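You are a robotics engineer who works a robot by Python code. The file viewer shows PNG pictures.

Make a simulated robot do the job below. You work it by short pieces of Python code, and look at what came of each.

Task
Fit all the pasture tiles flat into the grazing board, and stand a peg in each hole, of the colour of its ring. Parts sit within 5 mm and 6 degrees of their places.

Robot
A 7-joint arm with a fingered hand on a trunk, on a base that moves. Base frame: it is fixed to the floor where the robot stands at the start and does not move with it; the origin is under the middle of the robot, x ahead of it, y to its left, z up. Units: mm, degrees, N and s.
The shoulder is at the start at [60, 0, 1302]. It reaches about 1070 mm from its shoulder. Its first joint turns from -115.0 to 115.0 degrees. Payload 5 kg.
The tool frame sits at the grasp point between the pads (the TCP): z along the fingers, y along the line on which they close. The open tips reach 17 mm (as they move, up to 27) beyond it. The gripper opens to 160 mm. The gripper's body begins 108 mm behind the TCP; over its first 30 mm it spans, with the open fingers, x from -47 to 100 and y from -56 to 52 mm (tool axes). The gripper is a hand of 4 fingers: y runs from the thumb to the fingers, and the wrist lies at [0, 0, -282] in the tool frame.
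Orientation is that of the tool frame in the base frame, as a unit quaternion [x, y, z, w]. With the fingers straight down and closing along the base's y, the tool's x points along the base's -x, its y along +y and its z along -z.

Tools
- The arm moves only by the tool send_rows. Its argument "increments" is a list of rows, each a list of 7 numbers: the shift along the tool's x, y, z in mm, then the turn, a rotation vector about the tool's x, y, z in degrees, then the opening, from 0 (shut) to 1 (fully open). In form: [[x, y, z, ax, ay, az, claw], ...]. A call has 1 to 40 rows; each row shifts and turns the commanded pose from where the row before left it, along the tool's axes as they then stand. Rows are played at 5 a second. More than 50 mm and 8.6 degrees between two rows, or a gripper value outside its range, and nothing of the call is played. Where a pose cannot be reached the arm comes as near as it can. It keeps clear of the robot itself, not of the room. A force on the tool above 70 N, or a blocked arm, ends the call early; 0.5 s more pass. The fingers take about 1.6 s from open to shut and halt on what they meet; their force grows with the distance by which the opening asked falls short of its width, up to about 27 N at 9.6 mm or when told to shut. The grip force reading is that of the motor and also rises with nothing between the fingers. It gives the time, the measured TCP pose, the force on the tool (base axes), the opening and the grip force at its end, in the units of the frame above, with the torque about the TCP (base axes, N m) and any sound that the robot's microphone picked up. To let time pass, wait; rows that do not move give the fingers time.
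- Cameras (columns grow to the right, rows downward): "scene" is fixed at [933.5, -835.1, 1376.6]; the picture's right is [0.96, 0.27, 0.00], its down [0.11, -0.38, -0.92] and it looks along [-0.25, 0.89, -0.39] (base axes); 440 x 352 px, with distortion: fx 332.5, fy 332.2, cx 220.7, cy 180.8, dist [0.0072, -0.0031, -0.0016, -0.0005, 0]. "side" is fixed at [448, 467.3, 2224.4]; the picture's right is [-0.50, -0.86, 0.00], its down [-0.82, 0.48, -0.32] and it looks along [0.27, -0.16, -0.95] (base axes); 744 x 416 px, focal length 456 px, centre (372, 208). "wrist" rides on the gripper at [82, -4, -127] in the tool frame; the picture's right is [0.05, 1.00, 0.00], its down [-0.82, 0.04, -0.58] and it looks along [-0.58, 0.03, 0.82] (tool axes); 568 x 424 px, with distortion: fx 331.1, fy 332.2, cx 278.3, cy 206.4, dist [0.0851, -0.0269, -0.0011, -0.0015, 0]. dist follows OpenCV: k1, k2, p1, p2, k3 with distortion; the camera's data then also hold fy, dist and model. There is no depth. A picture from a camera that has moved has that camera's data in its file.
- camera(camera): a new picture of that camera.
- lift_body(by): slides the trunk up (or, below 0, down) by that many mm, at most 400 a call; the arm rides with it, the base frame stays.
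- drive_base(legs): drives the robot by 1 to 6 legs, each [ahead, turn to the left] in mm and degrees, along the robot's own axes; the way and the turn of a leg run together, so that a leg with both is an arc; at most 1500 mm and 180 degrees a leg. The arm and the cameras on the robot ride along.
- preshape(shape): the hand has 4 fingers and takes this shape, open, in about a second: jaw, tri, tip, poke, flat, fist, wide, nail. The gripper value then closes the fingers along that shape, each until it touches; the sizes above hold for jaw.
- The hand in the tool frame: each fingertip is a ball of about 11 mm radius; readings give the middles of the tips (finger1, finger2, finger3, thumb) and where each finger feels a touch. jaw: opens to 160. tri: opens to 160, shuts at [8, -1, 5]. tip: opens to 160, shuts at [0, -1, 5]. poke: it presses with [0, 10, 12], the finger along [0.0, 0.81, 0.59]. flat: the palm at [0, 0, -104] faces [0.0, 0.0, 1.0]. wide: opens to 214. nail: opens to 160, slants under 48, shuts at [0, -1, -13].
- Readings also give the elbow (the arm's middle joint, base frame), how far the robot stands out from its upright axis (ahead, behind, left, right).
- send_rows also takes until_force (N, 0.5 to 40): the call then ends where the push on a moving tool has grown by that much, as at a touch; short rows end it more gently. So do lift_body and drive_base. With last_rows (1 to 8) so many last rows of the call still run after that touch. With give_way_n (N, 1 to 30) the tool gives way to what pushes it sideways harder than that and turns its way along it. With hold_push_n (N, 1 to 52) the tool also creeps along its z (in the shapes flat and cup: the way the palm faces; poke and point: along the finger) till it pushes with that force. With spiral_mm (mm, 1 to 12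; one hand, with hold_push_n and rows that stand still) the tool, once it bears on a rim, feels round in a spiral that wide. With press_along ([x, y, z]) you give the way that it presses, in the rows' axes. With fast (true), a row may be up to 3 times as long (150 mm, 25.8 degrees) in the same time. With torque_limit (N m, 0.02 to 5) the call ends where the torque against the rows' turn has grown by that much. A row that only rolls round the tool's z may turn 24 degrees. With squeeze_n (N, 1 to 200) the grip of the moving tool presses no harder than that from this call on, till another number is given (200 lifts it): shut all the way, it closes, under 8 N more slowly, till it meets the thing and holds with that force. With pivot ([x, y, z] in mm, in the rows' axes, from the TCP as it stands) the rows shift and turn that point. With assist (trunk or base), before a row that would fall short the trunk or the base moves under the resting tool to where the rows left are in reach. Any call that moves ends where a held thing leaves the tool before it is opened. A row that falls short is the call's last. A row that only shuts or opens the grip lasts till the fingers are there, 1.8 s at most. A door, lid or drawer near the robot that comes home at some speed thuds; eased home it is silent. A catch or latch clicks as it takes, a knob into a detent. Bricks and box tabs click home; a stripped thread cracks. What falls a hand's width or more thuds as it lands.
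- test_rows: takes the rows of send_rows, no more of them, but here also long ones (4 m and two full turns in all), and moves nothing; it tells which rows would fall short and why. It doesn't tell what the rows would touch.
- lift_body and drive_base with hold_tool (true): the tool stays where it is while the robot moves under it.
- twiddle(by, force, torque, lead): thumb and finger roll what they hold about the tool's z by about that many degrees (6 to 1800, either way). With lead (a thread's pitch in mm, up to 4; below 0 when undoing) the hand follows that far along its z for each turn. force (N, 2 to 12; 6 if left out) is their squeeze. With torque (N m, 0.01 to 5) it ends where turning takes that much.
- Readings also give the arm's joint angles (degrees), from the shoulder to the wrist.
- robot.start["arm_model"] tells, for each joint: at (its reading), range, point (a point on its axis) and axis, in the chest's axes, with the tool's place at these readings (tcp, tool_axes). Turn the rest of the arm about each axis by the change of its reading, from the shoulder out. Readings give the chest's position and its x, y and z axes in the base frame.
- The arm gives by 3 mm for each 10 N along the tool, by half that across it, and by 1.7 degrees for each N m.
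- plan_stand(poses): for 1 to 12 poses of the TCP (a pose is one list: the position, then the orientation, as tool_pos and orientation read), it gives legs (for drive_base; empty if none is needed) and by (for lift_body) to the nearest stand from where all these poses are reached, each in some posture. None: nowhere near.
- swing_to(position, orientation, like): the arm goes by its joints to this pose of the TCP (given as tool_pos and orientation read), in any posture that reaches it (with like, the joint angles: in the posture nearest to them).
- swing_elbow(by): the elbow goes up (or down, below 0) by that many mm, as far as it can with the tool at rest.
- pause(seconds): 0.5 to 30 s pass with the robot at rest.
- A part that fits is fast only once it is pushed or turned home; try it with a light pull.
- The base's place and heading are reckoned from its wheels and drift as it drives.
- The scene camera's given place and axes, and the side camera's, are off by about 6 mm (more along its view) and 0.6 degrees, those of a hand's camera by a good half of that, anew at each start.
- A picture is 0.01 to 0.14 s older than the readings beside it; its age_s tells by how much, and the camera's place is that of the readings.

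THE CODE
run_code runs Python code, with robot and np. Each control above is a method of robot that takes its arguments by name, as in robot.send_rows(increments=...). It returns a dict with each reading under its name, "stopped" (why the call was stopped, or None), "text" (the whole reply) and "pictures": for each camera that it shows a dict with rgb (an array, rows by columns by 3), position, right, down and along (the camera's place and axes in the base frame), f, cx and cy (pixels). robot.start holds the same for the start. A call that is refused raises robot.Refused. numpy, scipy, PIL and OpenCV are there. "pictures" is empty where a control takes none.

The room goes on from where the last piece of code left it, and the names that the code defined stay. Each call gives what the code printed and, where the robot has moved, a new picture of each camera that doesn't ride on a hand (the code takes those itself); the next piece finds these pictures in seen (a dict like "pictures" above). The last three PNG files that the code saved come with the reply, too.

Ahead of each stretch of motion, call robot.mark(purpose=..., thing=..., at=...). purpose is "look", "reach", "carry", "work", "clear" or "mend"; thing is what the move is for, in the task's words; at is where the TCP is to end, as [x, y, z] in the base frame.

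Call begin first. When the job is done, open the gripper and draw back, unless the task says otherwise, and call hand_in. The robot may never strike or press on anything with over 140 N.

Request:
begin()

```text
The code runs in /workdir/runs/start0.
time: 0.0
tool_pos: [433.9, -285.5, 1292.6]
orientation: [-0.001, 1.0, 0.001, 0.0]
ft_force: [0.6, 1.0, -1.0]
ft_torque: [0.01, -0.01, -0.01]
gripper_width: 159.8
grip_force: 0.0
shape: jaw
fingertips: [[30.0, 89.9, 7.4], [0.0, 90.4, 7.4], [-30.2, 89.7, 7.0], [0.2, -92.0, 4.2]]
joint angles: [77.2, 10.3, 44.4, 103.7, -31.1, 81.8, -143.9]
elbow: [109.2, -88.0, 1679.0]
trunk travel left (down, up): [-911.0, 79.0]
robot x, y, heading: [-2.8, -2.0, -0.0]
stands out: [501.0, 302.0, 345.0, 395.0]
chest position: [-0.2, -0.1, 1301.1]
chest axes: [[1.0, 0.0, 0.0], [0.0, 1.0, 0.0], [0.0, 0.0, 1.0]]
at 0 s; pictures: scene, side
```

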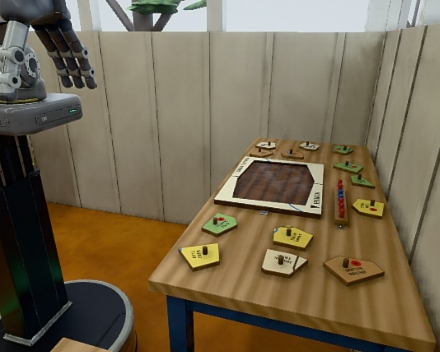

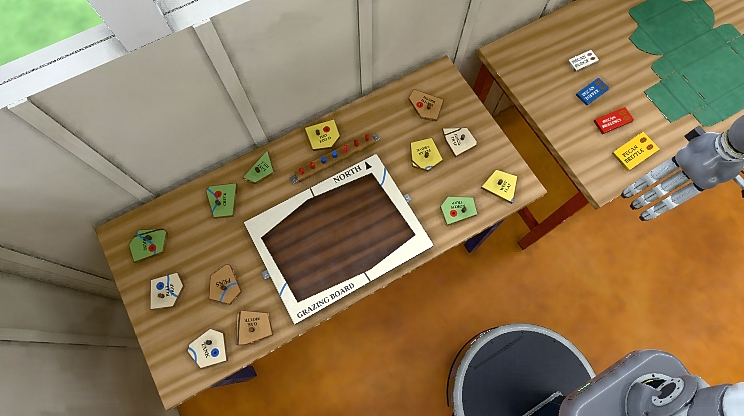

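```python
import numpy as np, cv2, os, pickle
from PIL import Image
print(os.getcwd())
for k,v in robot.start.items():
    if k!='pictures': print(k, v)
for k,p in robot.start['pictures'].items():
    print(k,{a:b for a,b in p.items() if a!='rgb'})
def save(im,name,s=1):
    if s!=1: im=cv2.resize(im,None,fx=s,fy=s,interpolation=cv2.INTER_CUBIC)
    Image.fromarray(im).save(name)
P0=robot.start['pictures']
save(P0['side']['rgb'][30:416,70:570],'side0.png',3)
save(P0['scene']['rgb'][120:352,130:440],'scene0.png',4)
r=robot.camera(camera='wrist'); print(r['text']); save(r['pictures']['wrist']['rgb'],'w0.png',1)
print({a:b for a,b in r['pictures']['wrist'].items() if a!='rgb'})
```

```text
/workdir/runs/start0
stopped None
text time: 0.0
tool_pos: [433.9, -285.5, 1292.6]
orientation: [-0.001, 1.0, 0.001, 0.0]
ft_force: [0.6, 1.0, -1.0]
ft_torque: [0.01, -0.01, -0.01]
gripper_width: 159.8
grip_force: 0.0
shape: jaw
fingertips: [[30.0, 89.9, 7.4], [0.0, 90.4, 7.4], [-30.2, 89.7, 7.0], [0.2, -92.0, 4.2]]
joint angles: [77.2, 10.3, 44.4, 103.7, -31.1, 81.8, -143.9]
elbow: [109.2, -88.0, 1679.0]
trunk travel left (down, up): [-911.0, 79.0]
robot x, y, heading: [-2.8, -2.0, -0.0]
stands out: [501.0, 302.0, 345.0, 395.0]
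chest position: [-0.2, -0.1, 1301.1]
chest axes: [[1.0, 0.0, 0.0], [0.0, 1.0, 0.0], [0.0, 0.0, 1.0]]
time 0.0
tool_pos [433.9, -285.5, 1292.6]
orientation [-0.001, 1.0, 0.001, 0.0]
ft_force [0.6, 1.0, -1.0]
ft_torque [0.01, -0.01, -0.01]
gripper_width 159.8
grip_force 0.0
shape jaw
fingertips [[30.0, 89.9, 7.4], [0.0, 90.4, 7.4], [-30.2, 89.7, 7.0], [0.2, -92.0, 4.2]]
joint angles [77.2, 10.3, 44.4, 103.7, -31.1, 81.8, -143.9]
elbow [109.2, -88.0, 1679.0]
trunk travel left (down, up) [-911.0, 79.0]
robot x, y, heading [-2.8, -2.0, -0.0]
stands out [501.0, 302.0, 345.0, 395.0]
chest position [-0.2, -0.1, 1301.1]
chest axes [[1.0, 0.0, 0.0], [0.0, 1.0, 0.0], [0.0, 0.0, 1.0]]
arm_model {'at': [77.24, 10.25, 44.4, 103.7, -31.1, 81.83, -143.95], 'range': [[-112.0, 112.0], [-18.0, 155.0], [-147.0, 147.0], [2.0, 147.0], [-164.0, 164.0], [-164.0, 164.0], [-172.0, 172.0]], 'point': [[60.0, 0.0, -99.9], [60.0, 0.0, 0.1], [64.5, -20.1, 114.3], [108.3, -88.1, 375.8], [218.8, -159.5, 367.5], [433.9, -286.5, 272.2], [433.9, -286.5, 202.2]], 'axis': [[0.0, 0.0, -1.0], [0.9753, 0.2209, 0.0], [0.0393, -0.1735, 0.984], [0.5447, 0.8293, 0.1245], [0.8045, -0.4749, -0.3566], [0.7005, 0.5091, -0.5002], [0.0001, -0.0002, -1.0]], 'slides': [False, False, False, False, False, False, False], 'tcp': [433.9, -286.5, -9.6], 'tool_axes': [[-1.0, 0.0007, -0.0001], [0.0007, 1.0, -0.0002], [0.0001, -0.0002, -1.0]]}
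scene {'position': array([ 933.5, -835.1, 1376.6]), 'right': array([0.963 , 0.2696, 0.    ]), 'down': array([ 0.1062, -0.3793, -0.9192]), 'along': array([-0.2478,  0.8852, -0.3938]), 'f': 332.5, 'cx': 220.7, 'cy': 180.8, 'fy': 332.2, 'dist': array([ 0.0072, -0.0031, -0.0016, -0.0005,  0.    ]), 'model': 'radial', 'age_s': 0.137}
wrist {'position': array([ 351.6, -290.5, 1420.7]), 'right': array([-0.0501,  0.9987, -0.0017]), 'down': array([0.8154, 0.0418, 0.5774]), 'along': array([ 0.5768,  0.0276, -0.8165]), 'f': 331.1, 'cx': 278.3, 'cy': 206.4, 'fy': 332.2, 'dist': array([ 0.0851, -0.0269, -0.0011, -0.0015,  0.    ]), 'model': 'radial', 'age_s': 0.117}
side {'position': array([ 448. ,  467.3, 2224.4]), 'right': array([-0.5041, -0.8637,  0.    ]), 'down': array([-0.8191,  0.4781, -0.3171]), 'along': array([ 0.2739, -0.1598, -0.9484]), 'f': 456.0, 'cx': 372.0, 'cy': 208.0, 'age_s': 0.117}
taken
{'position': array([ 351.6, -290.5, 1420.7]), 'right': array([-0.0501,  0.9987, -0.0017]), 'down': array([0.8154, 0.0418, 0.5774]), 'along': array([ 0.5768,  0.0276, -0.8165]), 'f': 331.1, 'cx': 278.3, 'cy': 206.4, 'fy': 332.2, 'dist': array([ 0.0851, -0.0269, -0.0011, -0.0015,  0.    ]), 'model': 'radial', 'age_s': 0.117}
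at 0 s; pictures: side0.png, scene0.png, w0.png
```

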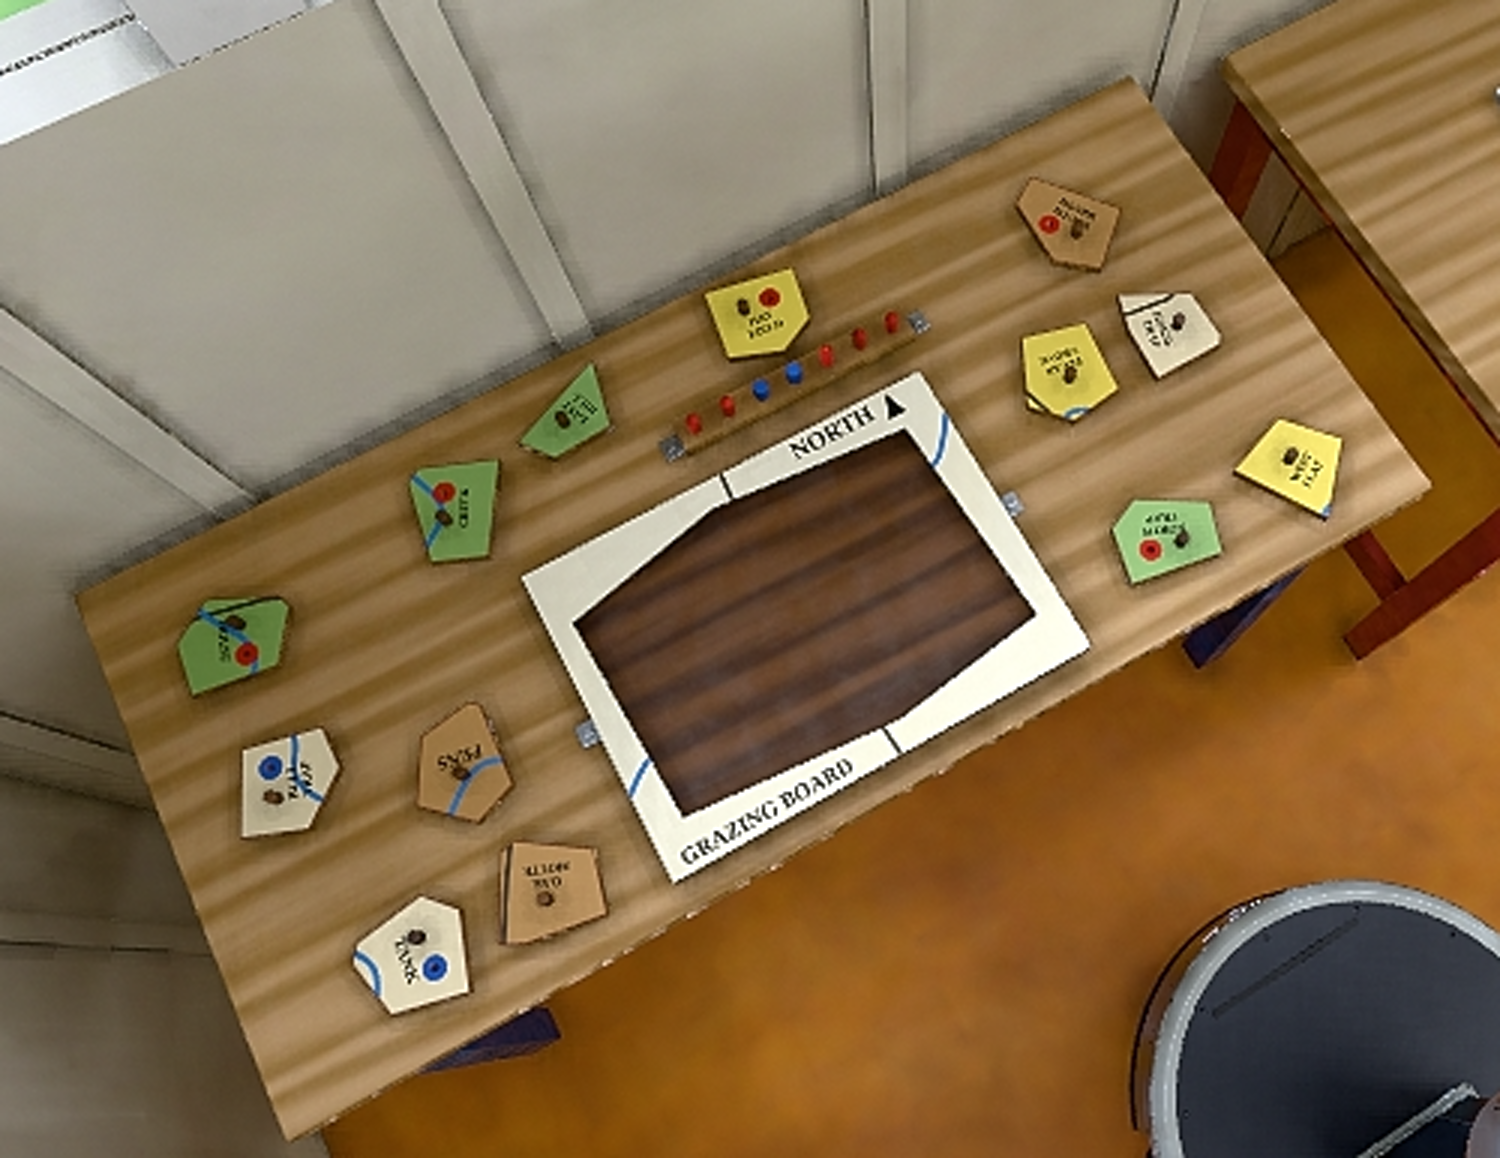

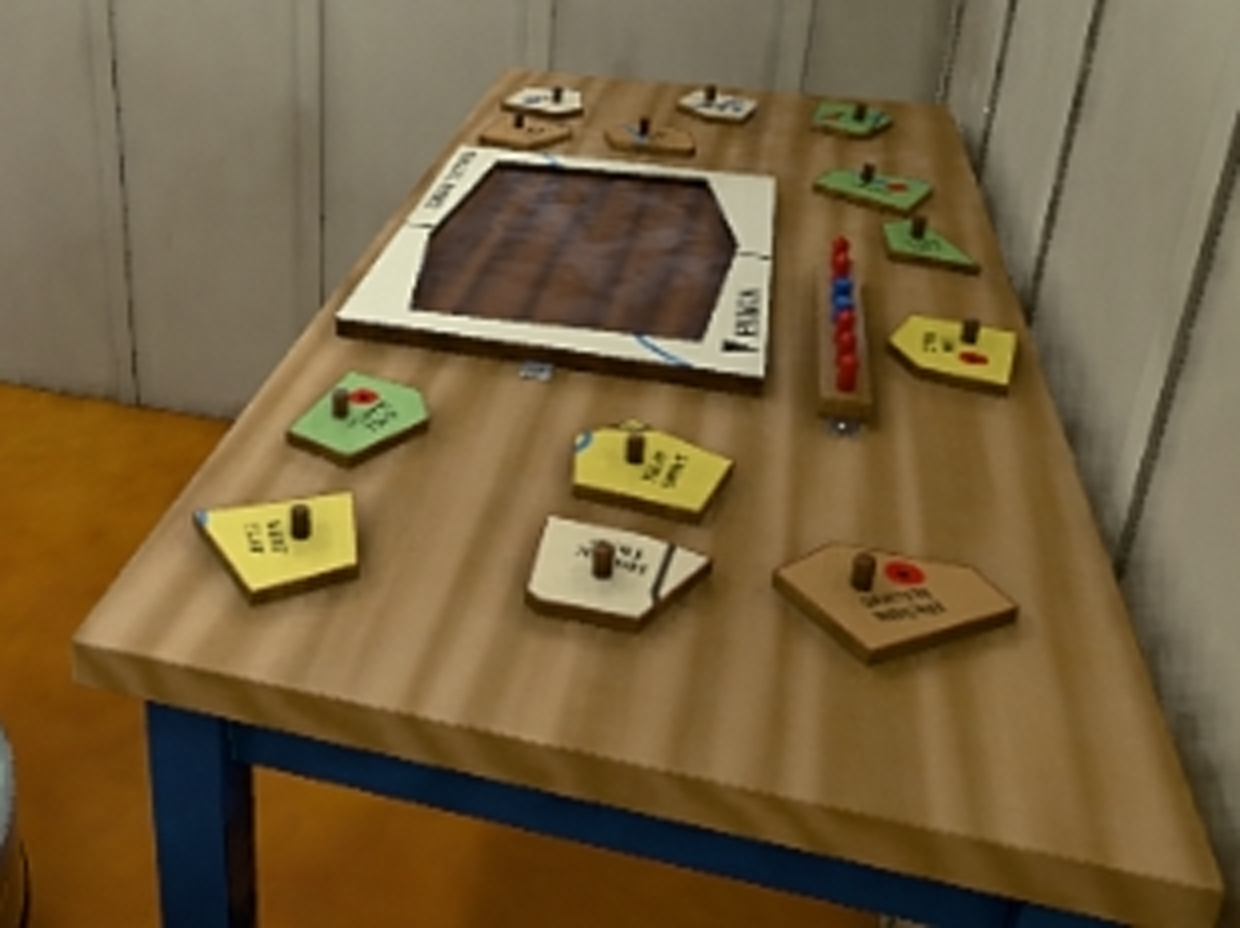

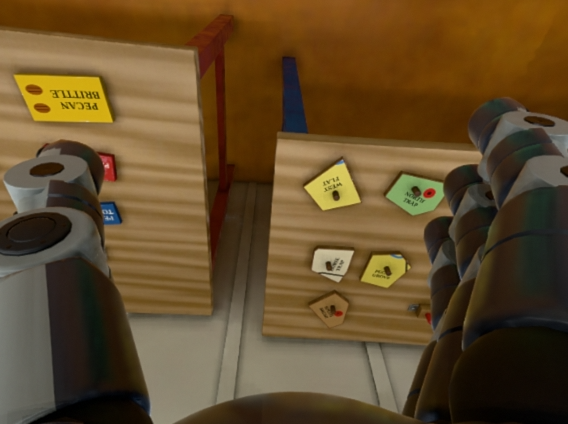

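```python
def ray(p,uv):
    uv=np.atleast_2d(np.array(uv,float))
    K=np.array([[p['f'],0,p['cx']],[0,p.get('fy',p['f']),p['cy']],[0,0,1]])
    d=np.array(p.get('dist',np.zeros(5)),float)
    n=cv2.undistortPointsIter(uv.reshape(-1,1,2),K,d,None,None,(3,50,1e-9)).reshape(-1,2)
    D=n[:,:1]*p['right']+n[:,1:]*p['down']+p['along']
    return D/np.linalg.norm(D,axis=1,keepdims=True)
def proj(p,X):
    X=np.atleast_2d(np.array(X,float))-p['position']
    x=X@p['right'];y=X@p['down'];z=X@p['along']
    x=x/z;y=y/z
    k1,k2,p1,p2,k3=p.get('dist',np.zeros(5))
    r2=x*x+y*y
    rad=1+k1*r2+k2*r2*r2+k3*r2**3
    xd=x*rad+2*p1*x*y+p2*(r2+2*x*x); yd=y*rad+p1*(r2+2*y*y)+2*p2*x*y
    return np.c_[p['f']*xd+p['cx'],p.get('fy',p['f'])*yd+p['cy']]
def onz(p,uv,z):
    D=ray(p,uv); t=(z-p['position'][2])/D[:,2]
    return p['position']+D*t[:,None]
def tri(obs):
    A=np.zeros((3,3));b=np.zeros(3)
    for p,uv in obs:
        d=ray(p,uv)[0];M=np.eye(3)-np.outer(d,d);A+=M;b+=M@p['position']
    X=np.linalg.solve(A,b)
    return X,[np.round(proj(p,X)[0]-uv,1) for p,uv in obs]
S=P0['side'];C=P0['scene'];W0=r['pictures']['wrist']
s=lambda u,v:((u+.5)/3-.5+70,(v+.5)/3-.5+30)
c=lambda u,v:((u+.5)/4-.5+130,(v+.5)/4-.5+120)
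for n,a,b in [('tab near R',s(1431,487),c(73,641)),('tab far R',s(1129,75),c(1222,880)),('tab nearL',s(288,1140),c(507,69)),('tab farL',s(76,597),c(945,106)),
  ('board SE',s(1089,647),c(336,318)),('board NE',s(919,372),c(766,378)),('board NW',s(522,578),c(776,178)),('board SW',s(675,882),c(462,146)),
  ('hay red',s(769,298),c(972,357)),('winter red',s(1049,224),c(904,573)),('ntrap red',s(1150,550),c(363,398))]:
    print(n,tri([(S,a),(C,b)]))
print(tri([(S,s(1431,487)),(W0,(278,133))]))
print(tri([(S,s(1150,550)),(W0,(429,193))]))
ims=[robot.camera(camera='side')['pictures']['side']['rgb'].astype(float) for i in range(8)]
print(np.std(ims,axis=0).mean())
Savg=dict(S);Savg['rgb']=np.mean(ims,axis=0).astype(np.uint8)
```

```text
tab near R (array([ 604.18160963, -276.53580698,  854.42976505]), [array([1.3, 0.7]), array([ 1.9, -0. ])])
tab far R (array([1204.3798661 , -282.06965474,  853.35496434]), [array([0.5, 1.1]), array([ 2.6, -0.4])])
tab nearL (array([ 625.9077764 , 1026.19444873,  850.41604248]), [array([-0.4, -0.4]), array([-0.3,  0. ])])
tab farL (array([1222.37104368, 1019.90010702,  846.83441566]), [array([0.4, 0.6]), array([ 0.4, -0.2])])
board SE (array([638.88353124, 139.53664804, 872.67880437]), [array([0.8, 0.7]), array([ 0.9, -0.1])])
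board NE (array([991.55801048, 133.60728153, 870.28900959]), [array([0.4, 0.5]), array([ 0.7, -0.2])])
board NW (array([999.26051342, 606.27993118, 869.06961871]), [array([0. , 0.1]), array([ 0.1, -0. ])])
board SW (array([647.22322284, 609.12663383, 872.73875566]), [array([-0., -0.]), array([-0., -0.])])
hay red (array([1155.60635329,  230.49671564,  863.07475837]), [array([0.4, 0.8]), array([ 1. , -0.3])])
winter red (array([1077.13702704,  -88.6353906 ,  863.54751304]), [array([0.6, 0.9]), array([ 1.6, -0.4])])
ntrap red (array([694.94617217,  26.58533246, 865.43072702]), [array([0.9, 0.7]), array([ 1.2, -0.1])])
(array([ 605.34766488, -282.26559245,  832.62660274]), [array([0. , 1.9]), array([-1.6,  3. ])])
(array([699.56104422,  25.8231232 , 860.34755341]), [array([-0. , -0.1]), array([ 0.1, -0.1])])
0.7296085279640894
at 0 s; pictures: none, as the robot has not moved
```

```python
def rect(p,z,x0,x1,y0,y1,s,interp=cv2.INTER_CUBIC):
    # image: up = +x, left = +y
    H=int((x1-x0)*s);W=int((y1-y0)*s)
    xs=x1-(np.arange(H)+.5)/s; ys=y1-(np.arange(W)+.5)/s
    XX,YY=np.meshgrid(xs,ys,indexing='ij')
    X=np.c_[XX.ravel(),YY.ravel(),np.full(XX.size,z)]
    uv=proj(p,X).astype(np.float32)
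    dd=(X-p['position'])
    zz=dd@p['along']; bad=(zz<=0)|(np.hypot(dd@p['right'],dd@p['down'])>1.35*zz)
    uv[bad]=-100
    return cv2.remap(p['rgb'],uv[:,0].reshape(H,W),uv[:,1].reshape(H,W),interp)
def grid(im,x0,x1,y0,y1,s,step=50):
    im=im.copy()
    for x in np.arange(np.ceil(x0/step)*step,x1,step):
        v=int((x1-x)*s);cv2.line(im,(0,v),(12,v),(255,255,255),1);cv2.putText(im,str(int(x)),(14,v+4),0,.4,(255,255,255),1)
    for y in np.arange(np.ceil(y0/step)*step,y1,step):
        u=int((y1-y)*s);cv2.line(im,(u,0),(u,12),(255,255,255),1);cv2.putText(im,str(int(y)),(u-12,24),0,.4,(255,255,255),1)
    return im
save(grid(rect(Savg,863,590,1240,-300,1050,1.4),590,1240,-300,1050,1.4),'r0.png')
save(grid(rect(Savg,863,600,1230,-280,320,2.4),600,1230,-280,320,2.4),'r1.png')
save(grid(rect(Savg,863,600,1230,420,1020,2.4),600,1230,420,1020,2.4),'r2.png')
```

```text
at 0 s; pictures: r0.png, r1.png, r2.png
```

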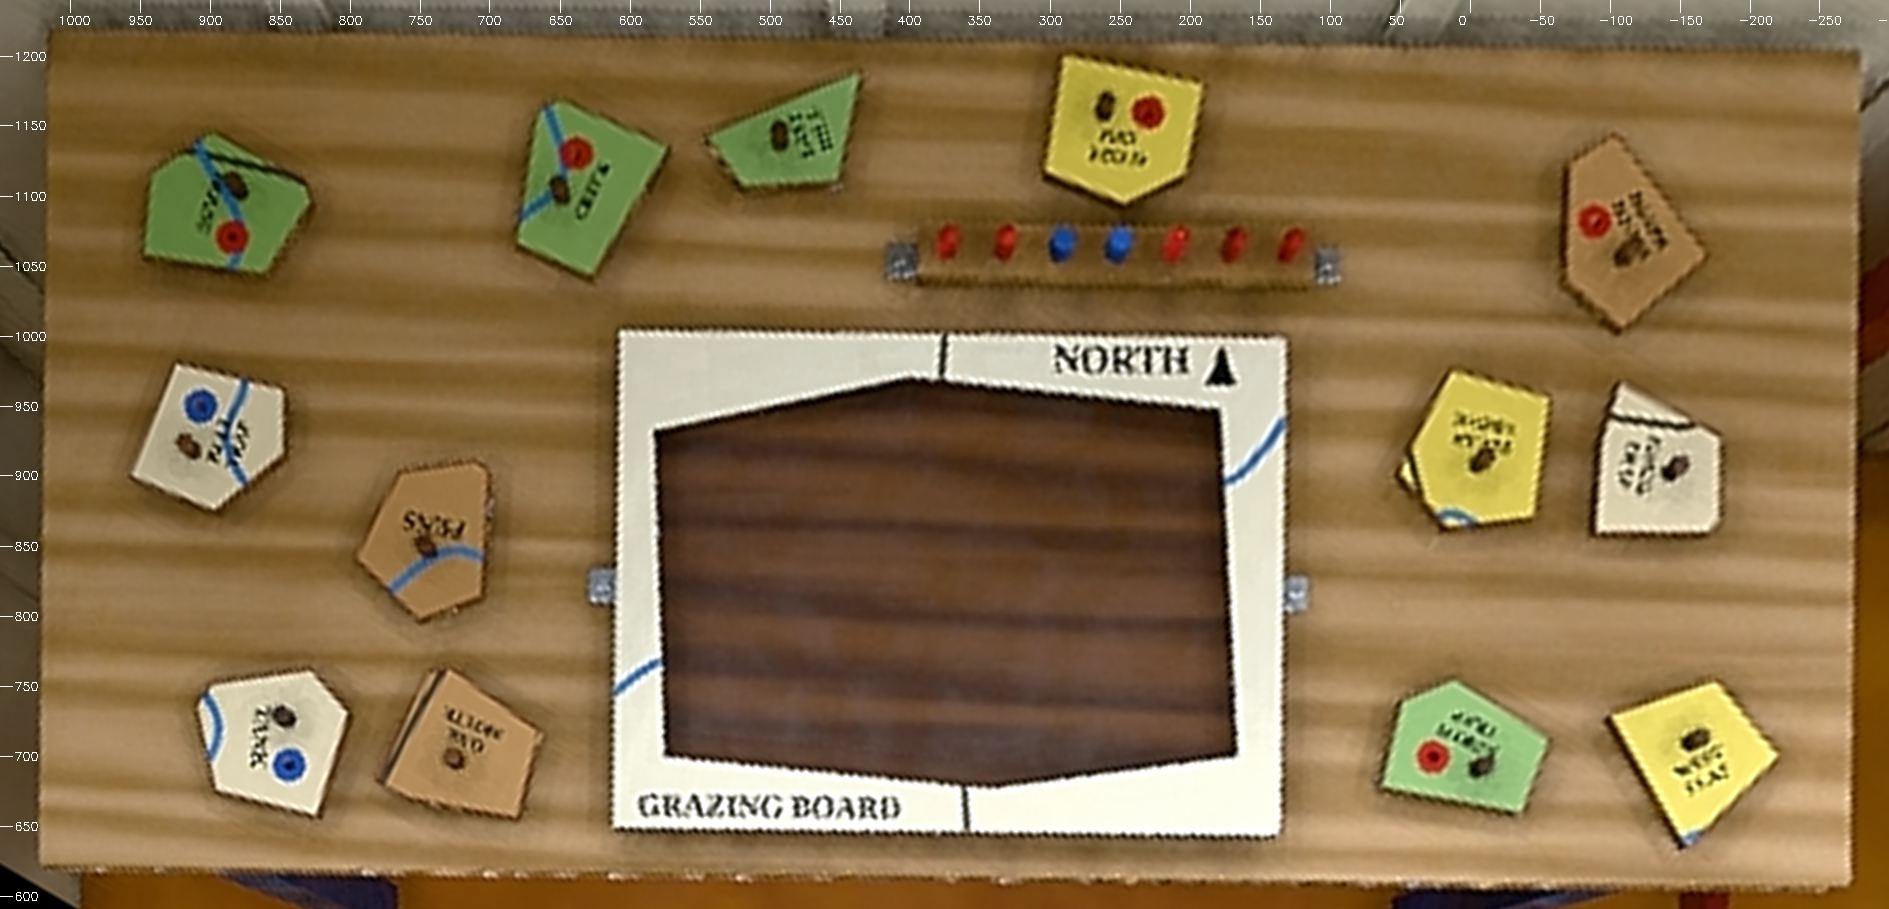

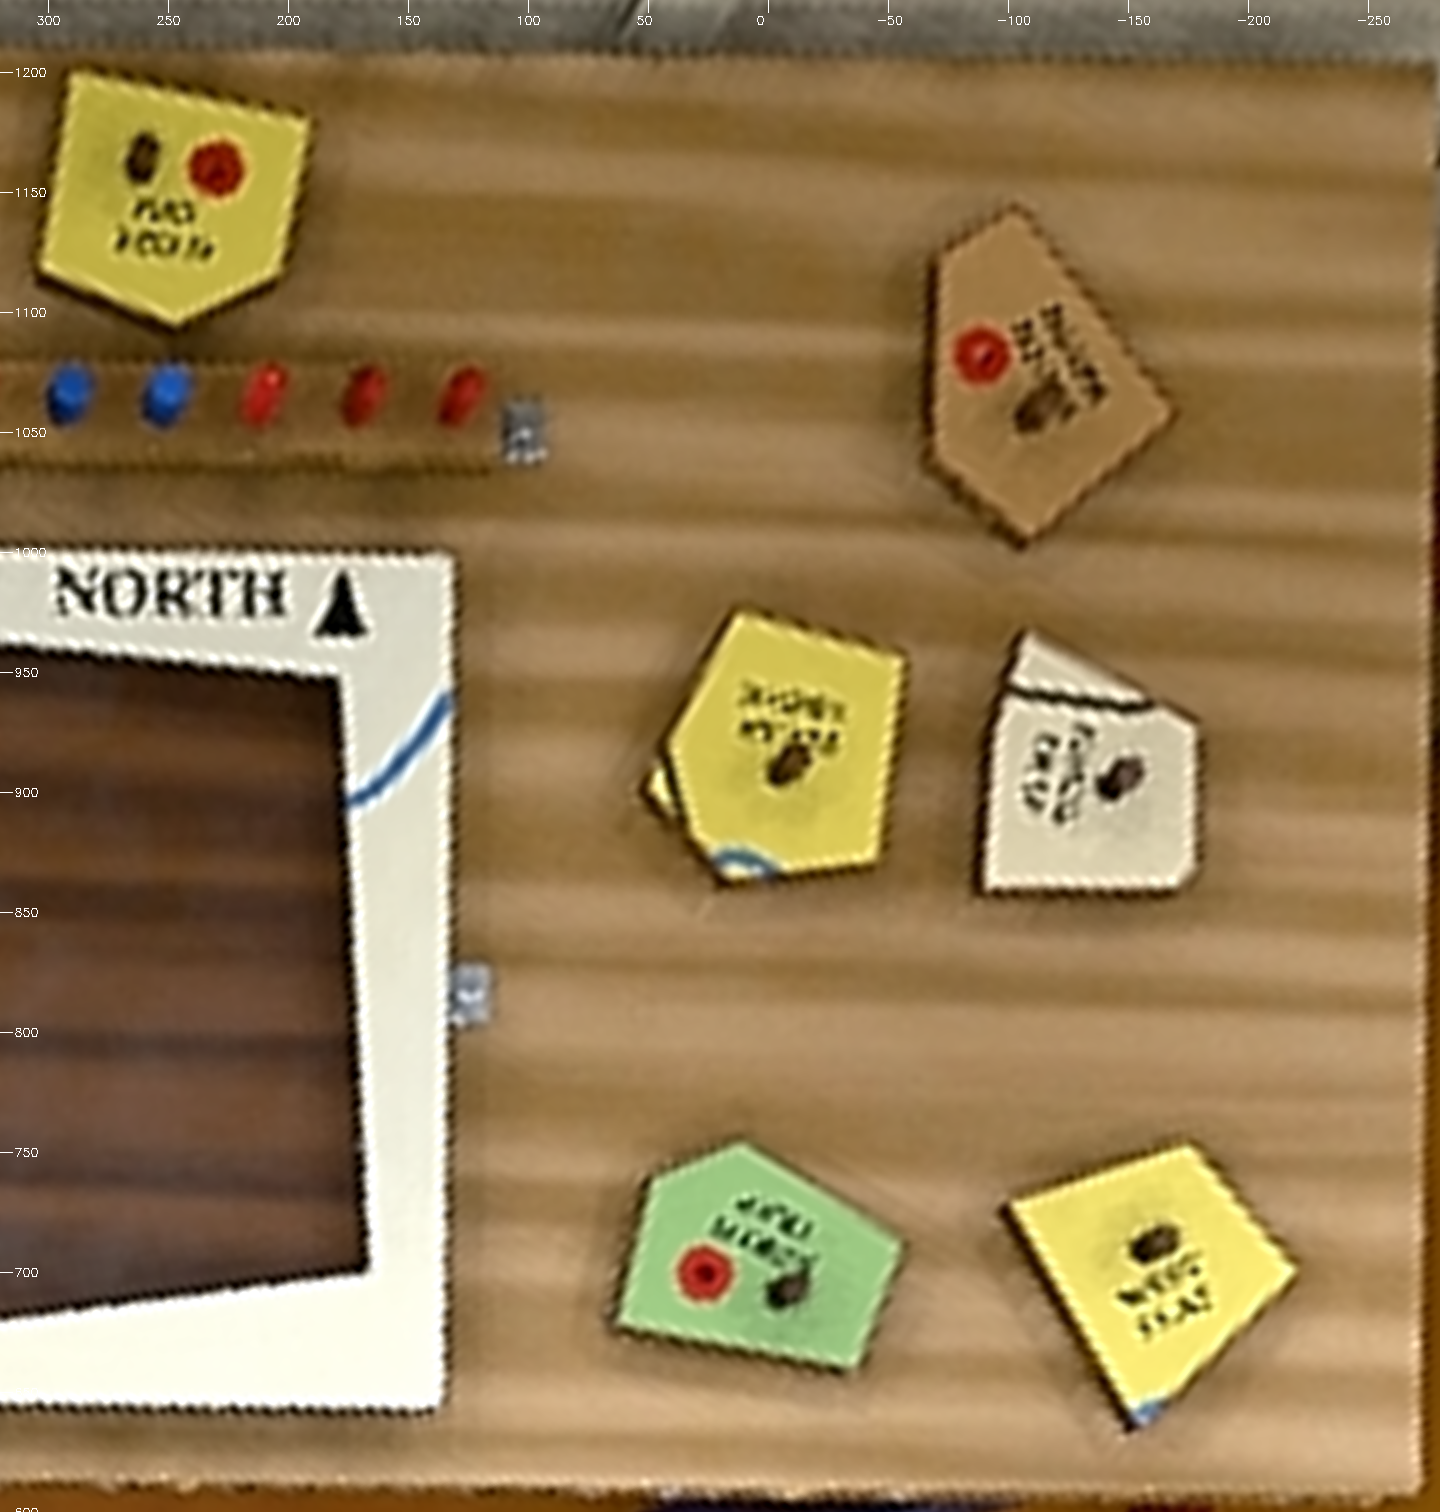

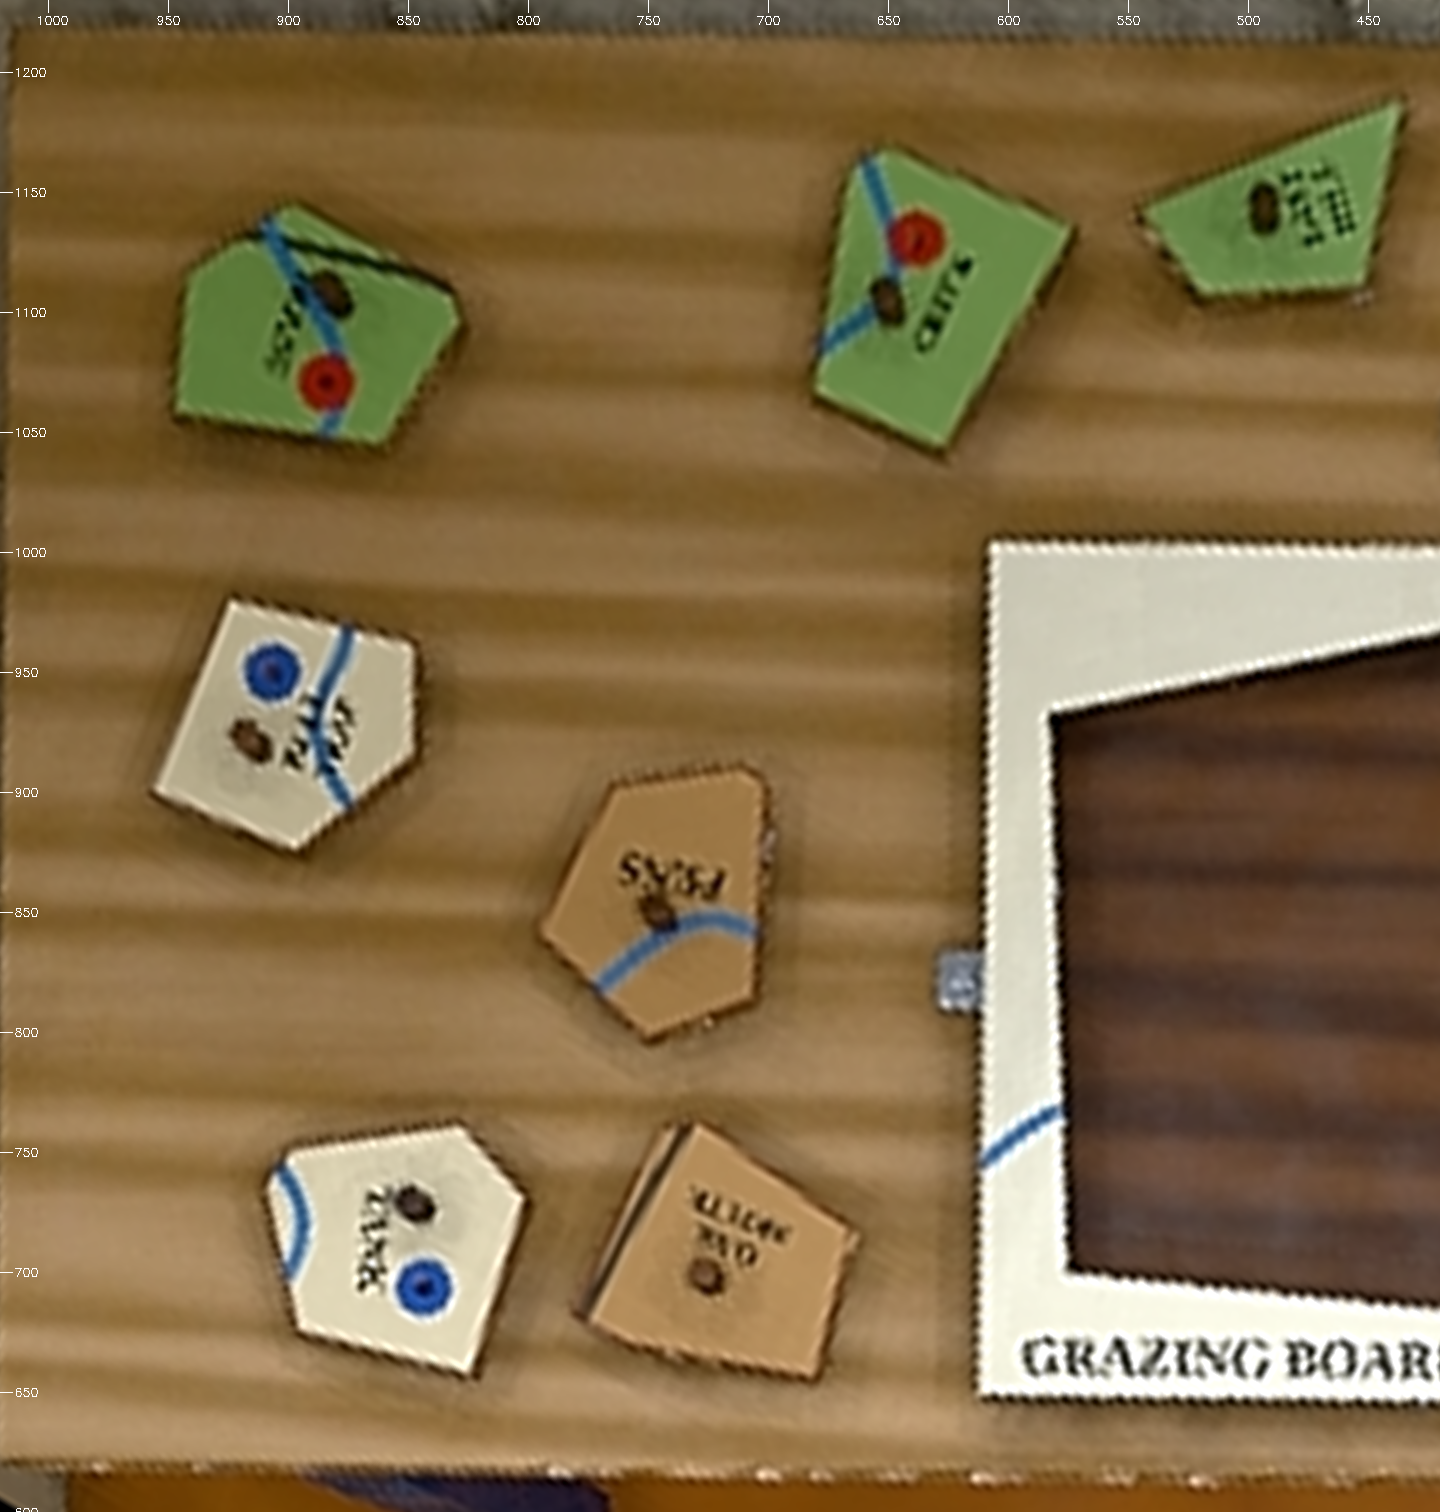

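```python
def r1(pts): return np.array([[1230-v/2.4,320-u/2.4] for u,v in pts])
def r2(pts): return np.array([[1230-v/2.4,1020-u/2.4] for u,v in pts])
T0={
'hay':r1([(70,71),(311,120),(283,271),(176,322),(41,268)]),
'winter':r1([(1014,206),(1173,410),(1025,540),(934,455),(938,259)]),
'pecan':r1([(739,610),(905,660),(877,860),(722,880),(648,787)]),
'horse':r1([(1026,634),(1196,722),(1196,868),(1178,887),(985,887),(995,735)]),
'north':r1([(741,1142),(903,1244),(856,1369),(618,1324),(650,1180)]),
'west':r1([(1008,1206),(1190,1145),(1297,1270),(1134,1426)]),
'spring':r2([(290,204),(450,292),(461,320),(385,443),(175,413),(188,274)]),
'creek':r2([(862,152),(890,150),(1073,229),(944,448),(815,388),(835,260)]),
'east':r2([(1143,211),(1402,100),(1363,285),(1202,294)]),
'plum':r2([(231,601),(413,644),(416,754),(296,849),(155,790)]),
'pens':r2([(614,785),(745,765),(768,785),(753,997),(650,1042),(542,930)]),
'tank':r2([(285,1155),(460,1126),(524,1197),(470,1375),(299,1329),(266,1190)]),
'oak':r2([(672,1128),(700,1125),(857,1235),(815,1378),(586,1320)])}
# text direction (deg ccw from picture right)
TA={'hay':-10,'winter':125,'pecan':172,'horse':-100,'north':150,'west':25,'spring':-115,'creek':60,'east':110,'plum':62,'pens':172,'tank':-90,'oak':160}
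def rectc(p,z,c,ang,half,s):
    n=int(2*half*s);g=(np.arange(n)+.5)/s-half
    V,U=np.meshgrid(g,g,indexing='ij')
    a=np.radians(ang)
    dx=-V;dy=-U
    X=np.c_[(c[0]+np.cos(a)*dx-np.sin(a)*dy).ravel(),(c[1]+np.sin(a)*dx+np.cos(a)*dy).ravel(),np.full(n*n,z)]
    uv=proj(p,X).astype(np.float32)
    return cv2.remap(p['rgb'],uv[:,0].reshape(n,n),uv[:,1].reshape(n,n),cv2.INTER_LANCZOS4)
ims=[]
for k,P in T0.items():
    im=rectc(Savg,863,P.mean(0),TA[k],75,2.4).copy();cv2.putText(im,k,(5,20),0,.7,(255,255,255),2);ims.append(im)
ims+= [np.zeros_like(ims[0])]*2
save(np.vstack([np.hstack(ims[i*5:i*5+5]) for i in range(3)]),'up.png')
def area(P): return .5*abs(np.sum(P[:,0]*np.roll(P[:,1],-1)-P[:,1]*np.roll(P[:,0],-1)))
print(sum(area(P) for P in T0.values()))
rr=lambda pts:np.array([[1240-v/1.4,1050-u/1.4] for u,v in pts])
B0=rr([(654,431),(910,378),(1220,408),(1238,754),(985,789),(665,754)])
B0=onz(S,proj(S,np.c_[B0,np.full(6,863)]),870)[:,:2];print(B0,area(B0))
for k,P in T0.items(): print(k,np.round(np.linalg.norm(np.roll(P,-1,0)-P,axis=1)))
```

```text
99037.84722222244
[[929.71131343 582.344514  ]
 [967.37631147 400.41604609]
 [946.05922031 180.10798828]
 [700.17677414 167.31164973]
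 [675.3044078  347.11235968]
 [700.17706278 574.52550516]] 107443.06576154495
hay [102.  64.  49.  61.  83.]
winter [108.  82.  52.  82.  39.]
pecan [72. 84. 65. 50. 83.]
horse [80. 61. 11. 80. 63. 44.]
north [ 80.  56. 101.  61.  41.]
west [ 80.  69.  94. 106.]
spring [76. 13. 60. 88. 58. 52.]
creek [ 12.  83. 106.  59.  54.  46.]
east [117.  79.  67.  42.]
plum [78. 46. 64. 64. 85.]
pens [55. 13. 89. 47. 65. 67.]
tank [74. 40. 78. 74. 60. 17.]
oak [12. 80. 62. 98. 88.]
at 0 s; pictures: up.png
```

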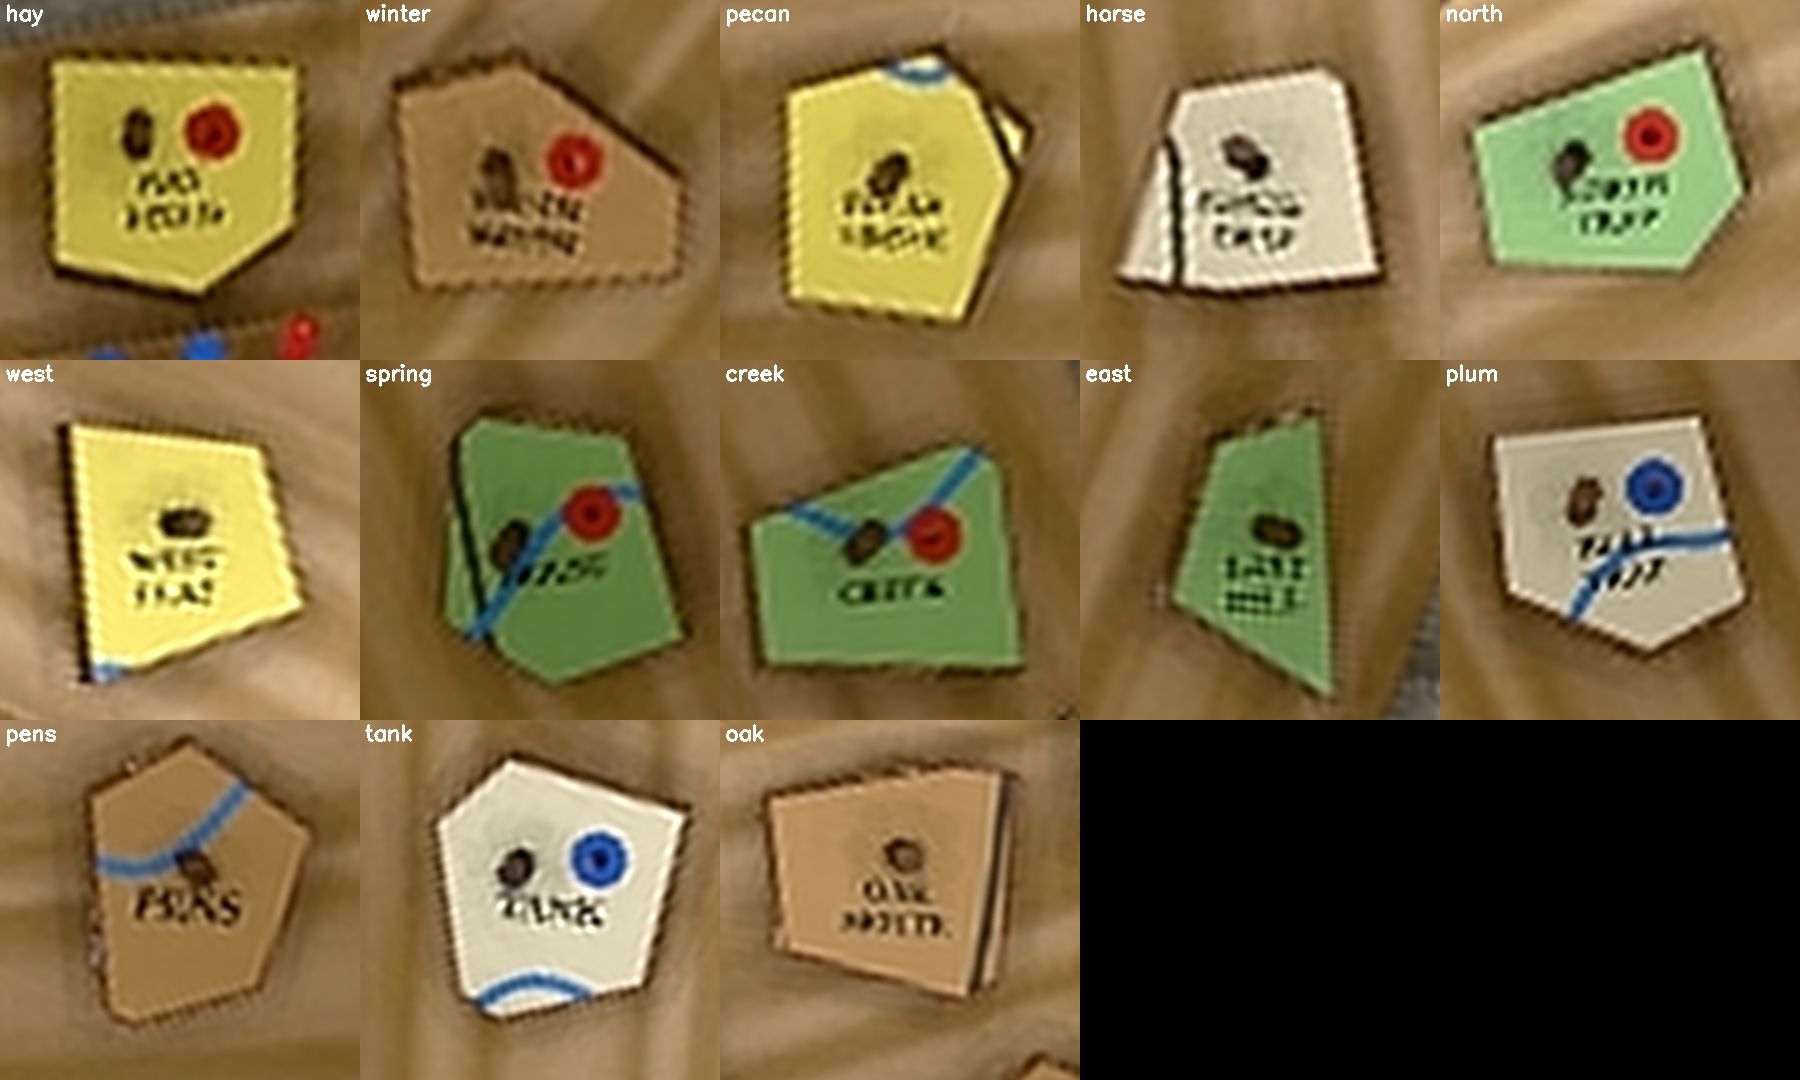

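```python
from scipy.optimize import least_squares
from scipy.spatial.transform import Rotation as Rot
def R2(a):
    a=np.radians(a);return np.array([[np.cos(a),-np.sin(a)],[np.sin(a),np.cos(a)]])
def cen(P):
    x,y=P.T;x1,y1=np.roll(P,-1,0).T;c=x*y1-x1*y
    return np.array([((x+x1)*c).sum(),((y+y1)*c).sum()])/(3*c.sum())
T0['horse']=T0['horse'][:5];T0['creek']=T0['creek'][:5]
for k,P in T0.items():
    Q=(P-cen(P))@R2(-TA[k]).T
    E=np.roll(Q,-1,0)-Q
    print(k,[(i,int(np.linalg.norm(e)),int(np.degrees(np.arctan2(e[0],-e[1])))) for i,e in enumerate(E)])
E=np.roll(B0,-1,0)-B0
print('B',[(i,int(np.linalg.norm(e)),int(np.degrees(np.arctan2(e[0],-e[1])))) for i,e in enumerate(E)])
def quat(yaw): # yaw 0: tool x = -X, y=+Y
    return (Rot.from_euler('z',yaw,degrees=True)*Rot.from_quat([0,1,0,0])).as_quat().tolist()
allp=[[1100,885],[1050,-108],[712,-160],[1160,260],[920,915],[728,847],[720,400],[720,300],[930,400]]
for pts in [allp,[[1050,-108],[712,-160],[1160,260],[720,300],[720,230],[900,530],[720,530]],[[1100,885],[920,915],[728,847],[720,530],[720,300],[910,220],[1055,130],[1140,490]]]:
    r=robot.plan_stand(poses=[p+[885]+quat(0) for p in pts]);print(r['text'])
```

```text
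hay [(0, 102, -1), (1, 63, -90), (2, 49, -144), (3, 60, 168), (4, 82, 91)]
winter [(0, 107, -177), (1, 82, 96), (2, 51, 11), (3, 81, -36), (4, 38, -90)]
pecan [(0, 72, 171), (1, 84, 90), (2, 65, 15), (3, 49, -43), (4, 82, -109)]
horse [(0, 79, 72), (1, 60, 9), (2, 10, -33), (3, 80, -80), (4, 106, -179)]
north [(0, 79, 177), (1, 55, 99), (2, 100, 19), (3, 61, -72), (4, 41, -127)]
west [(0, 79, -6), (1, 68, -74), (2, 94, -161), (3, 105, 94)]
spring [(0, 76, 86), (1, 12, 46), (2, 60, -6), (3, 88, -73), (4, 58, -160), (5, 51, 149)]
creek [(0, 11, -55), (1, 83, -83), (2, 105, 179), (3, 59, 95), (4, 100, 18)]
east [(0, 117, -86), (1, 78, 148), (2, 67, 73), (3, 42, 15)]
plum [(0, 77, -75), (1, 45, -150), (2, 63, 156), (3, 63, 95), (4, 84, 6)]
pens [(0, 55, -163), (1, 12, 146), (2, 88, 93), (3, 46, 31), (4, 64, -38), (5, 67, -108)]
tank [(0, 73, 99), (1, 39, 42), (2, 77, -16), (3, 73, -105), (4, 59, -166), (5, 16, 151)]
oak [(0, 11, -153), (1, 79, 164), (2, 62, 93), (3, 98, 5), (4, 87, -94)]
B [(0, 185, 11), (1, 221, -5), (2, 246, -87), (3, 181, -172), (4, 228, 173), (5, 229, 91)]
legs: None
by: None
legs: [[0.0, 9.5], [456.2, 0.0], [0.0, -24.5]]
by: 0.0
legs: [[0.0, 49.4], [691.5, 0.0], [0.0, -49.4]]
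by: -400.0
at 0 s; pictures: scene, side
```

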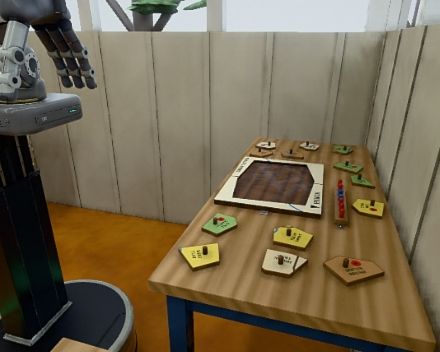

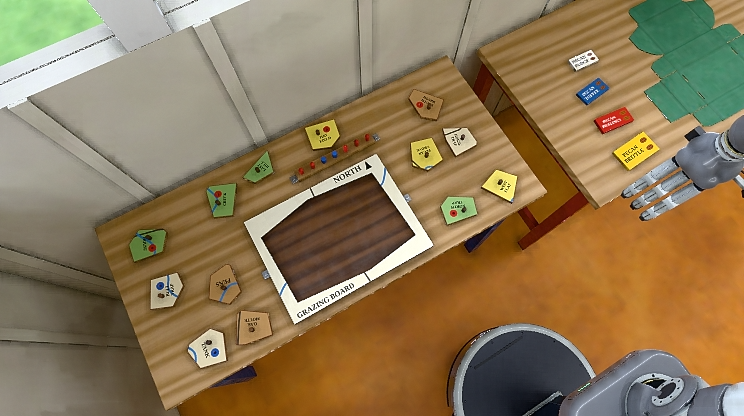

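```python
T0['horse']=r1([(1026,634),(1196,722),(1196,868),(1178,887),(985,887),(992,725)])
T0['creek']=r2([(862,152),(890,150),(1073,229),(944,448),(815,388)])
T0['oak']=r2([(672,1128),(700,1125),(857,1235),(815,1378),(640,1346),(586,1320)])
ADJ=[('hay',0,'B',1),('hay',1,'plum',3),('hay',2,'pens',3),('hay',3,'spring',2),('hay',4,'oak',5),
('winter',0,'B',3),('winter',1,'horse',3),('winter',2,'pens',0),('winter',3,'east',1),('winter',4,'B',2),
('pecan',0,'B',4),('pecan',1,'creek',1),('pecan',2,'tank',4),('pecan',3,'spring',5),('pecan',4,'horse',0),
('horse',1,'spring',4),('horse',2,'pens',1),('horse',4,'B',3),('horse',5,'B',4),
('north',0,'west',0),('north',1,'B',5),('north',2,'B',0),('north',3,'oak',2),('north',4,'tank',1),
('west',1,'tank',0),('west',2,'creek',4),('west',3,'B',5),
('spring',0,'tank',3),('spring',1,'oak',0),('spring',3,'pens',2),
('creek',0,'tank',5),('creek',2,'B',4),('creek',3,'B',5),
('east',0,'B',2),('east',2,'pens',5),('east',3,'plum',1),
('plum',0,'B',2),('plum',2,'pens',4),('plum',4,'B',1),('tank',2,'oak',1),('oak',3,'B',0),('oak',4,'B',1)]
names=list(T0)
def edge(P,i):
    a=P[i];b=P[(i+1)%len(P)];d=(b-a);L=np.linalg.norm(d);d=d/L
    n=np.array([d[1],-d[0]])
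    if n@(a-P.mean(0))<0:n=-n
    return a,b,d,n,L
def solve_layout(T,B,init=None,verbose=True):
    loc={k:T[k]-cen(T[k]) for k in names}
    def polys(x): 
        Q={k:loc[k]@R2(x[3*i+2]).T+x[3*i:3*i+2] for i,k in enumerate(names)};Q['B']=B;return Q
    def res(x,lab=False):
        Q=polys(x);o=[];l=[]
        for a,i,b,j in ADJ:
            p0,p1,d,n,L=edge(Q[a],i);q0,q1,e,m,M=edge(Q[b],j)
            w=min(1,min(L,M)/50)
            if b=='B': g=[(q0-p0)@m,(q0-p1)@m];o+=[w*(g[0]-x[-1]),w*(g[1]-x[-1])]
            else:
                nn=(n-m)/np.linalg.norm(n-m);g=[(q1-p0)@nn,(q0-p1)@nn];o+=[w*(g[0]-x[-2]),w*(g[1]-x[-2])]
            l.append((a,i,b,j,np.round(g,1).tolist()))
        return l if lab else np.array(o)
    x0=init if init is not None else np.r_[np.concatenate([[820,370,-TA[k]] for k in names]),3,2]
    sol=least_squares(res,x0)
    if verbose: print('rms',np.sqrt(np.mean(sol.fun**2)),'gaps',sol.x[-2:])
    return sol.x,polys(sol.x),res(sol.x,True)
LX,LQ,LL=solve_layout(T0,B0)
for i,k in enumerate(names): print(k,np.round(cen(T0[k])),np.round(LX[3*i:3*i+3],1))
def show_layout(LX,LQ,T,B,pic,zt,zb,name):
    s=3.;x0,x1,y0,y1=630,1010,120,620
    im=rect(pic,zb,x0,x1,y0,y1,s).copy()
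    px=lambda P:np.c_[(y1-P[:,1])*s-.5,(x1-P[:,0])*s-.5]
    H,W=im.shape[:2]
    for i,k in enumerate(names):
        m=np.zeros((H,W),np.uint8);cv2.fillPoly(m,[np.round(px(LQ[k])).astype(np.int32)],1)
        v,u=np.nonzero(m);X=np.c_[x1-(v+.5)/s,y1-(u+.5)/s]
        X=(X-LX[3*i:3*i+2])@R2(-LX[3*i+2]).T+cen(T[k])
        uv=proj(pic,np.c_[X,np.full(len(X),zt)]).astype(np.float32)
        from scipy.ndimage import map_coordinates
        for ch in range(3): im[v,u,ch]=map_coordinates(pic['rgb'][:,:,ch].astype(float),[uv[:,1],uv[:,0]],order=1)
    save(im,name)
show_layout(LX,LQ,T0,B0,Savg,863,870,'lay.png')
save(S['rgb'][280:416,420:744],'rob.png',3)
save(C['rgb'][0:352,0:200],'rob2.png',3)
```

```text
rms 0.7076490881119316 gaps [ 5.72973209 -1.00309284]
hay [1149.  249.] [919.  325.7   6. ]
winter [1073. -109.] [ 729.5  230.9 -119.9]
pecan [917.  -7.] [ 733.8  421.9 -169.6]
horse [ 904. -133.] [717.4 330.3 101.1]
north [704.   5.] [ 904.6  527.9 -158.2]
west [ 702. -160.] [816.7 540.2 -28.6]
spring [1091.  891.] [817.9 355.1 105.5]
creek [1108.  633.] [732.4 520.7 -64.4]
east [1141.  484.] [ 805.4  196.8 -109.7]
plum [929. 898.] [908.1 220.9 -73.6]
pens [856. 741.] [ 827.7  271.6 -169.8]
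tank [712. 855.] [833.7 447.6  93.2]
oak [704. 718.] [ 922.6  423.6 -157.6]
at 0 s; pictures: lay.png, rob.png, rob2.png
```

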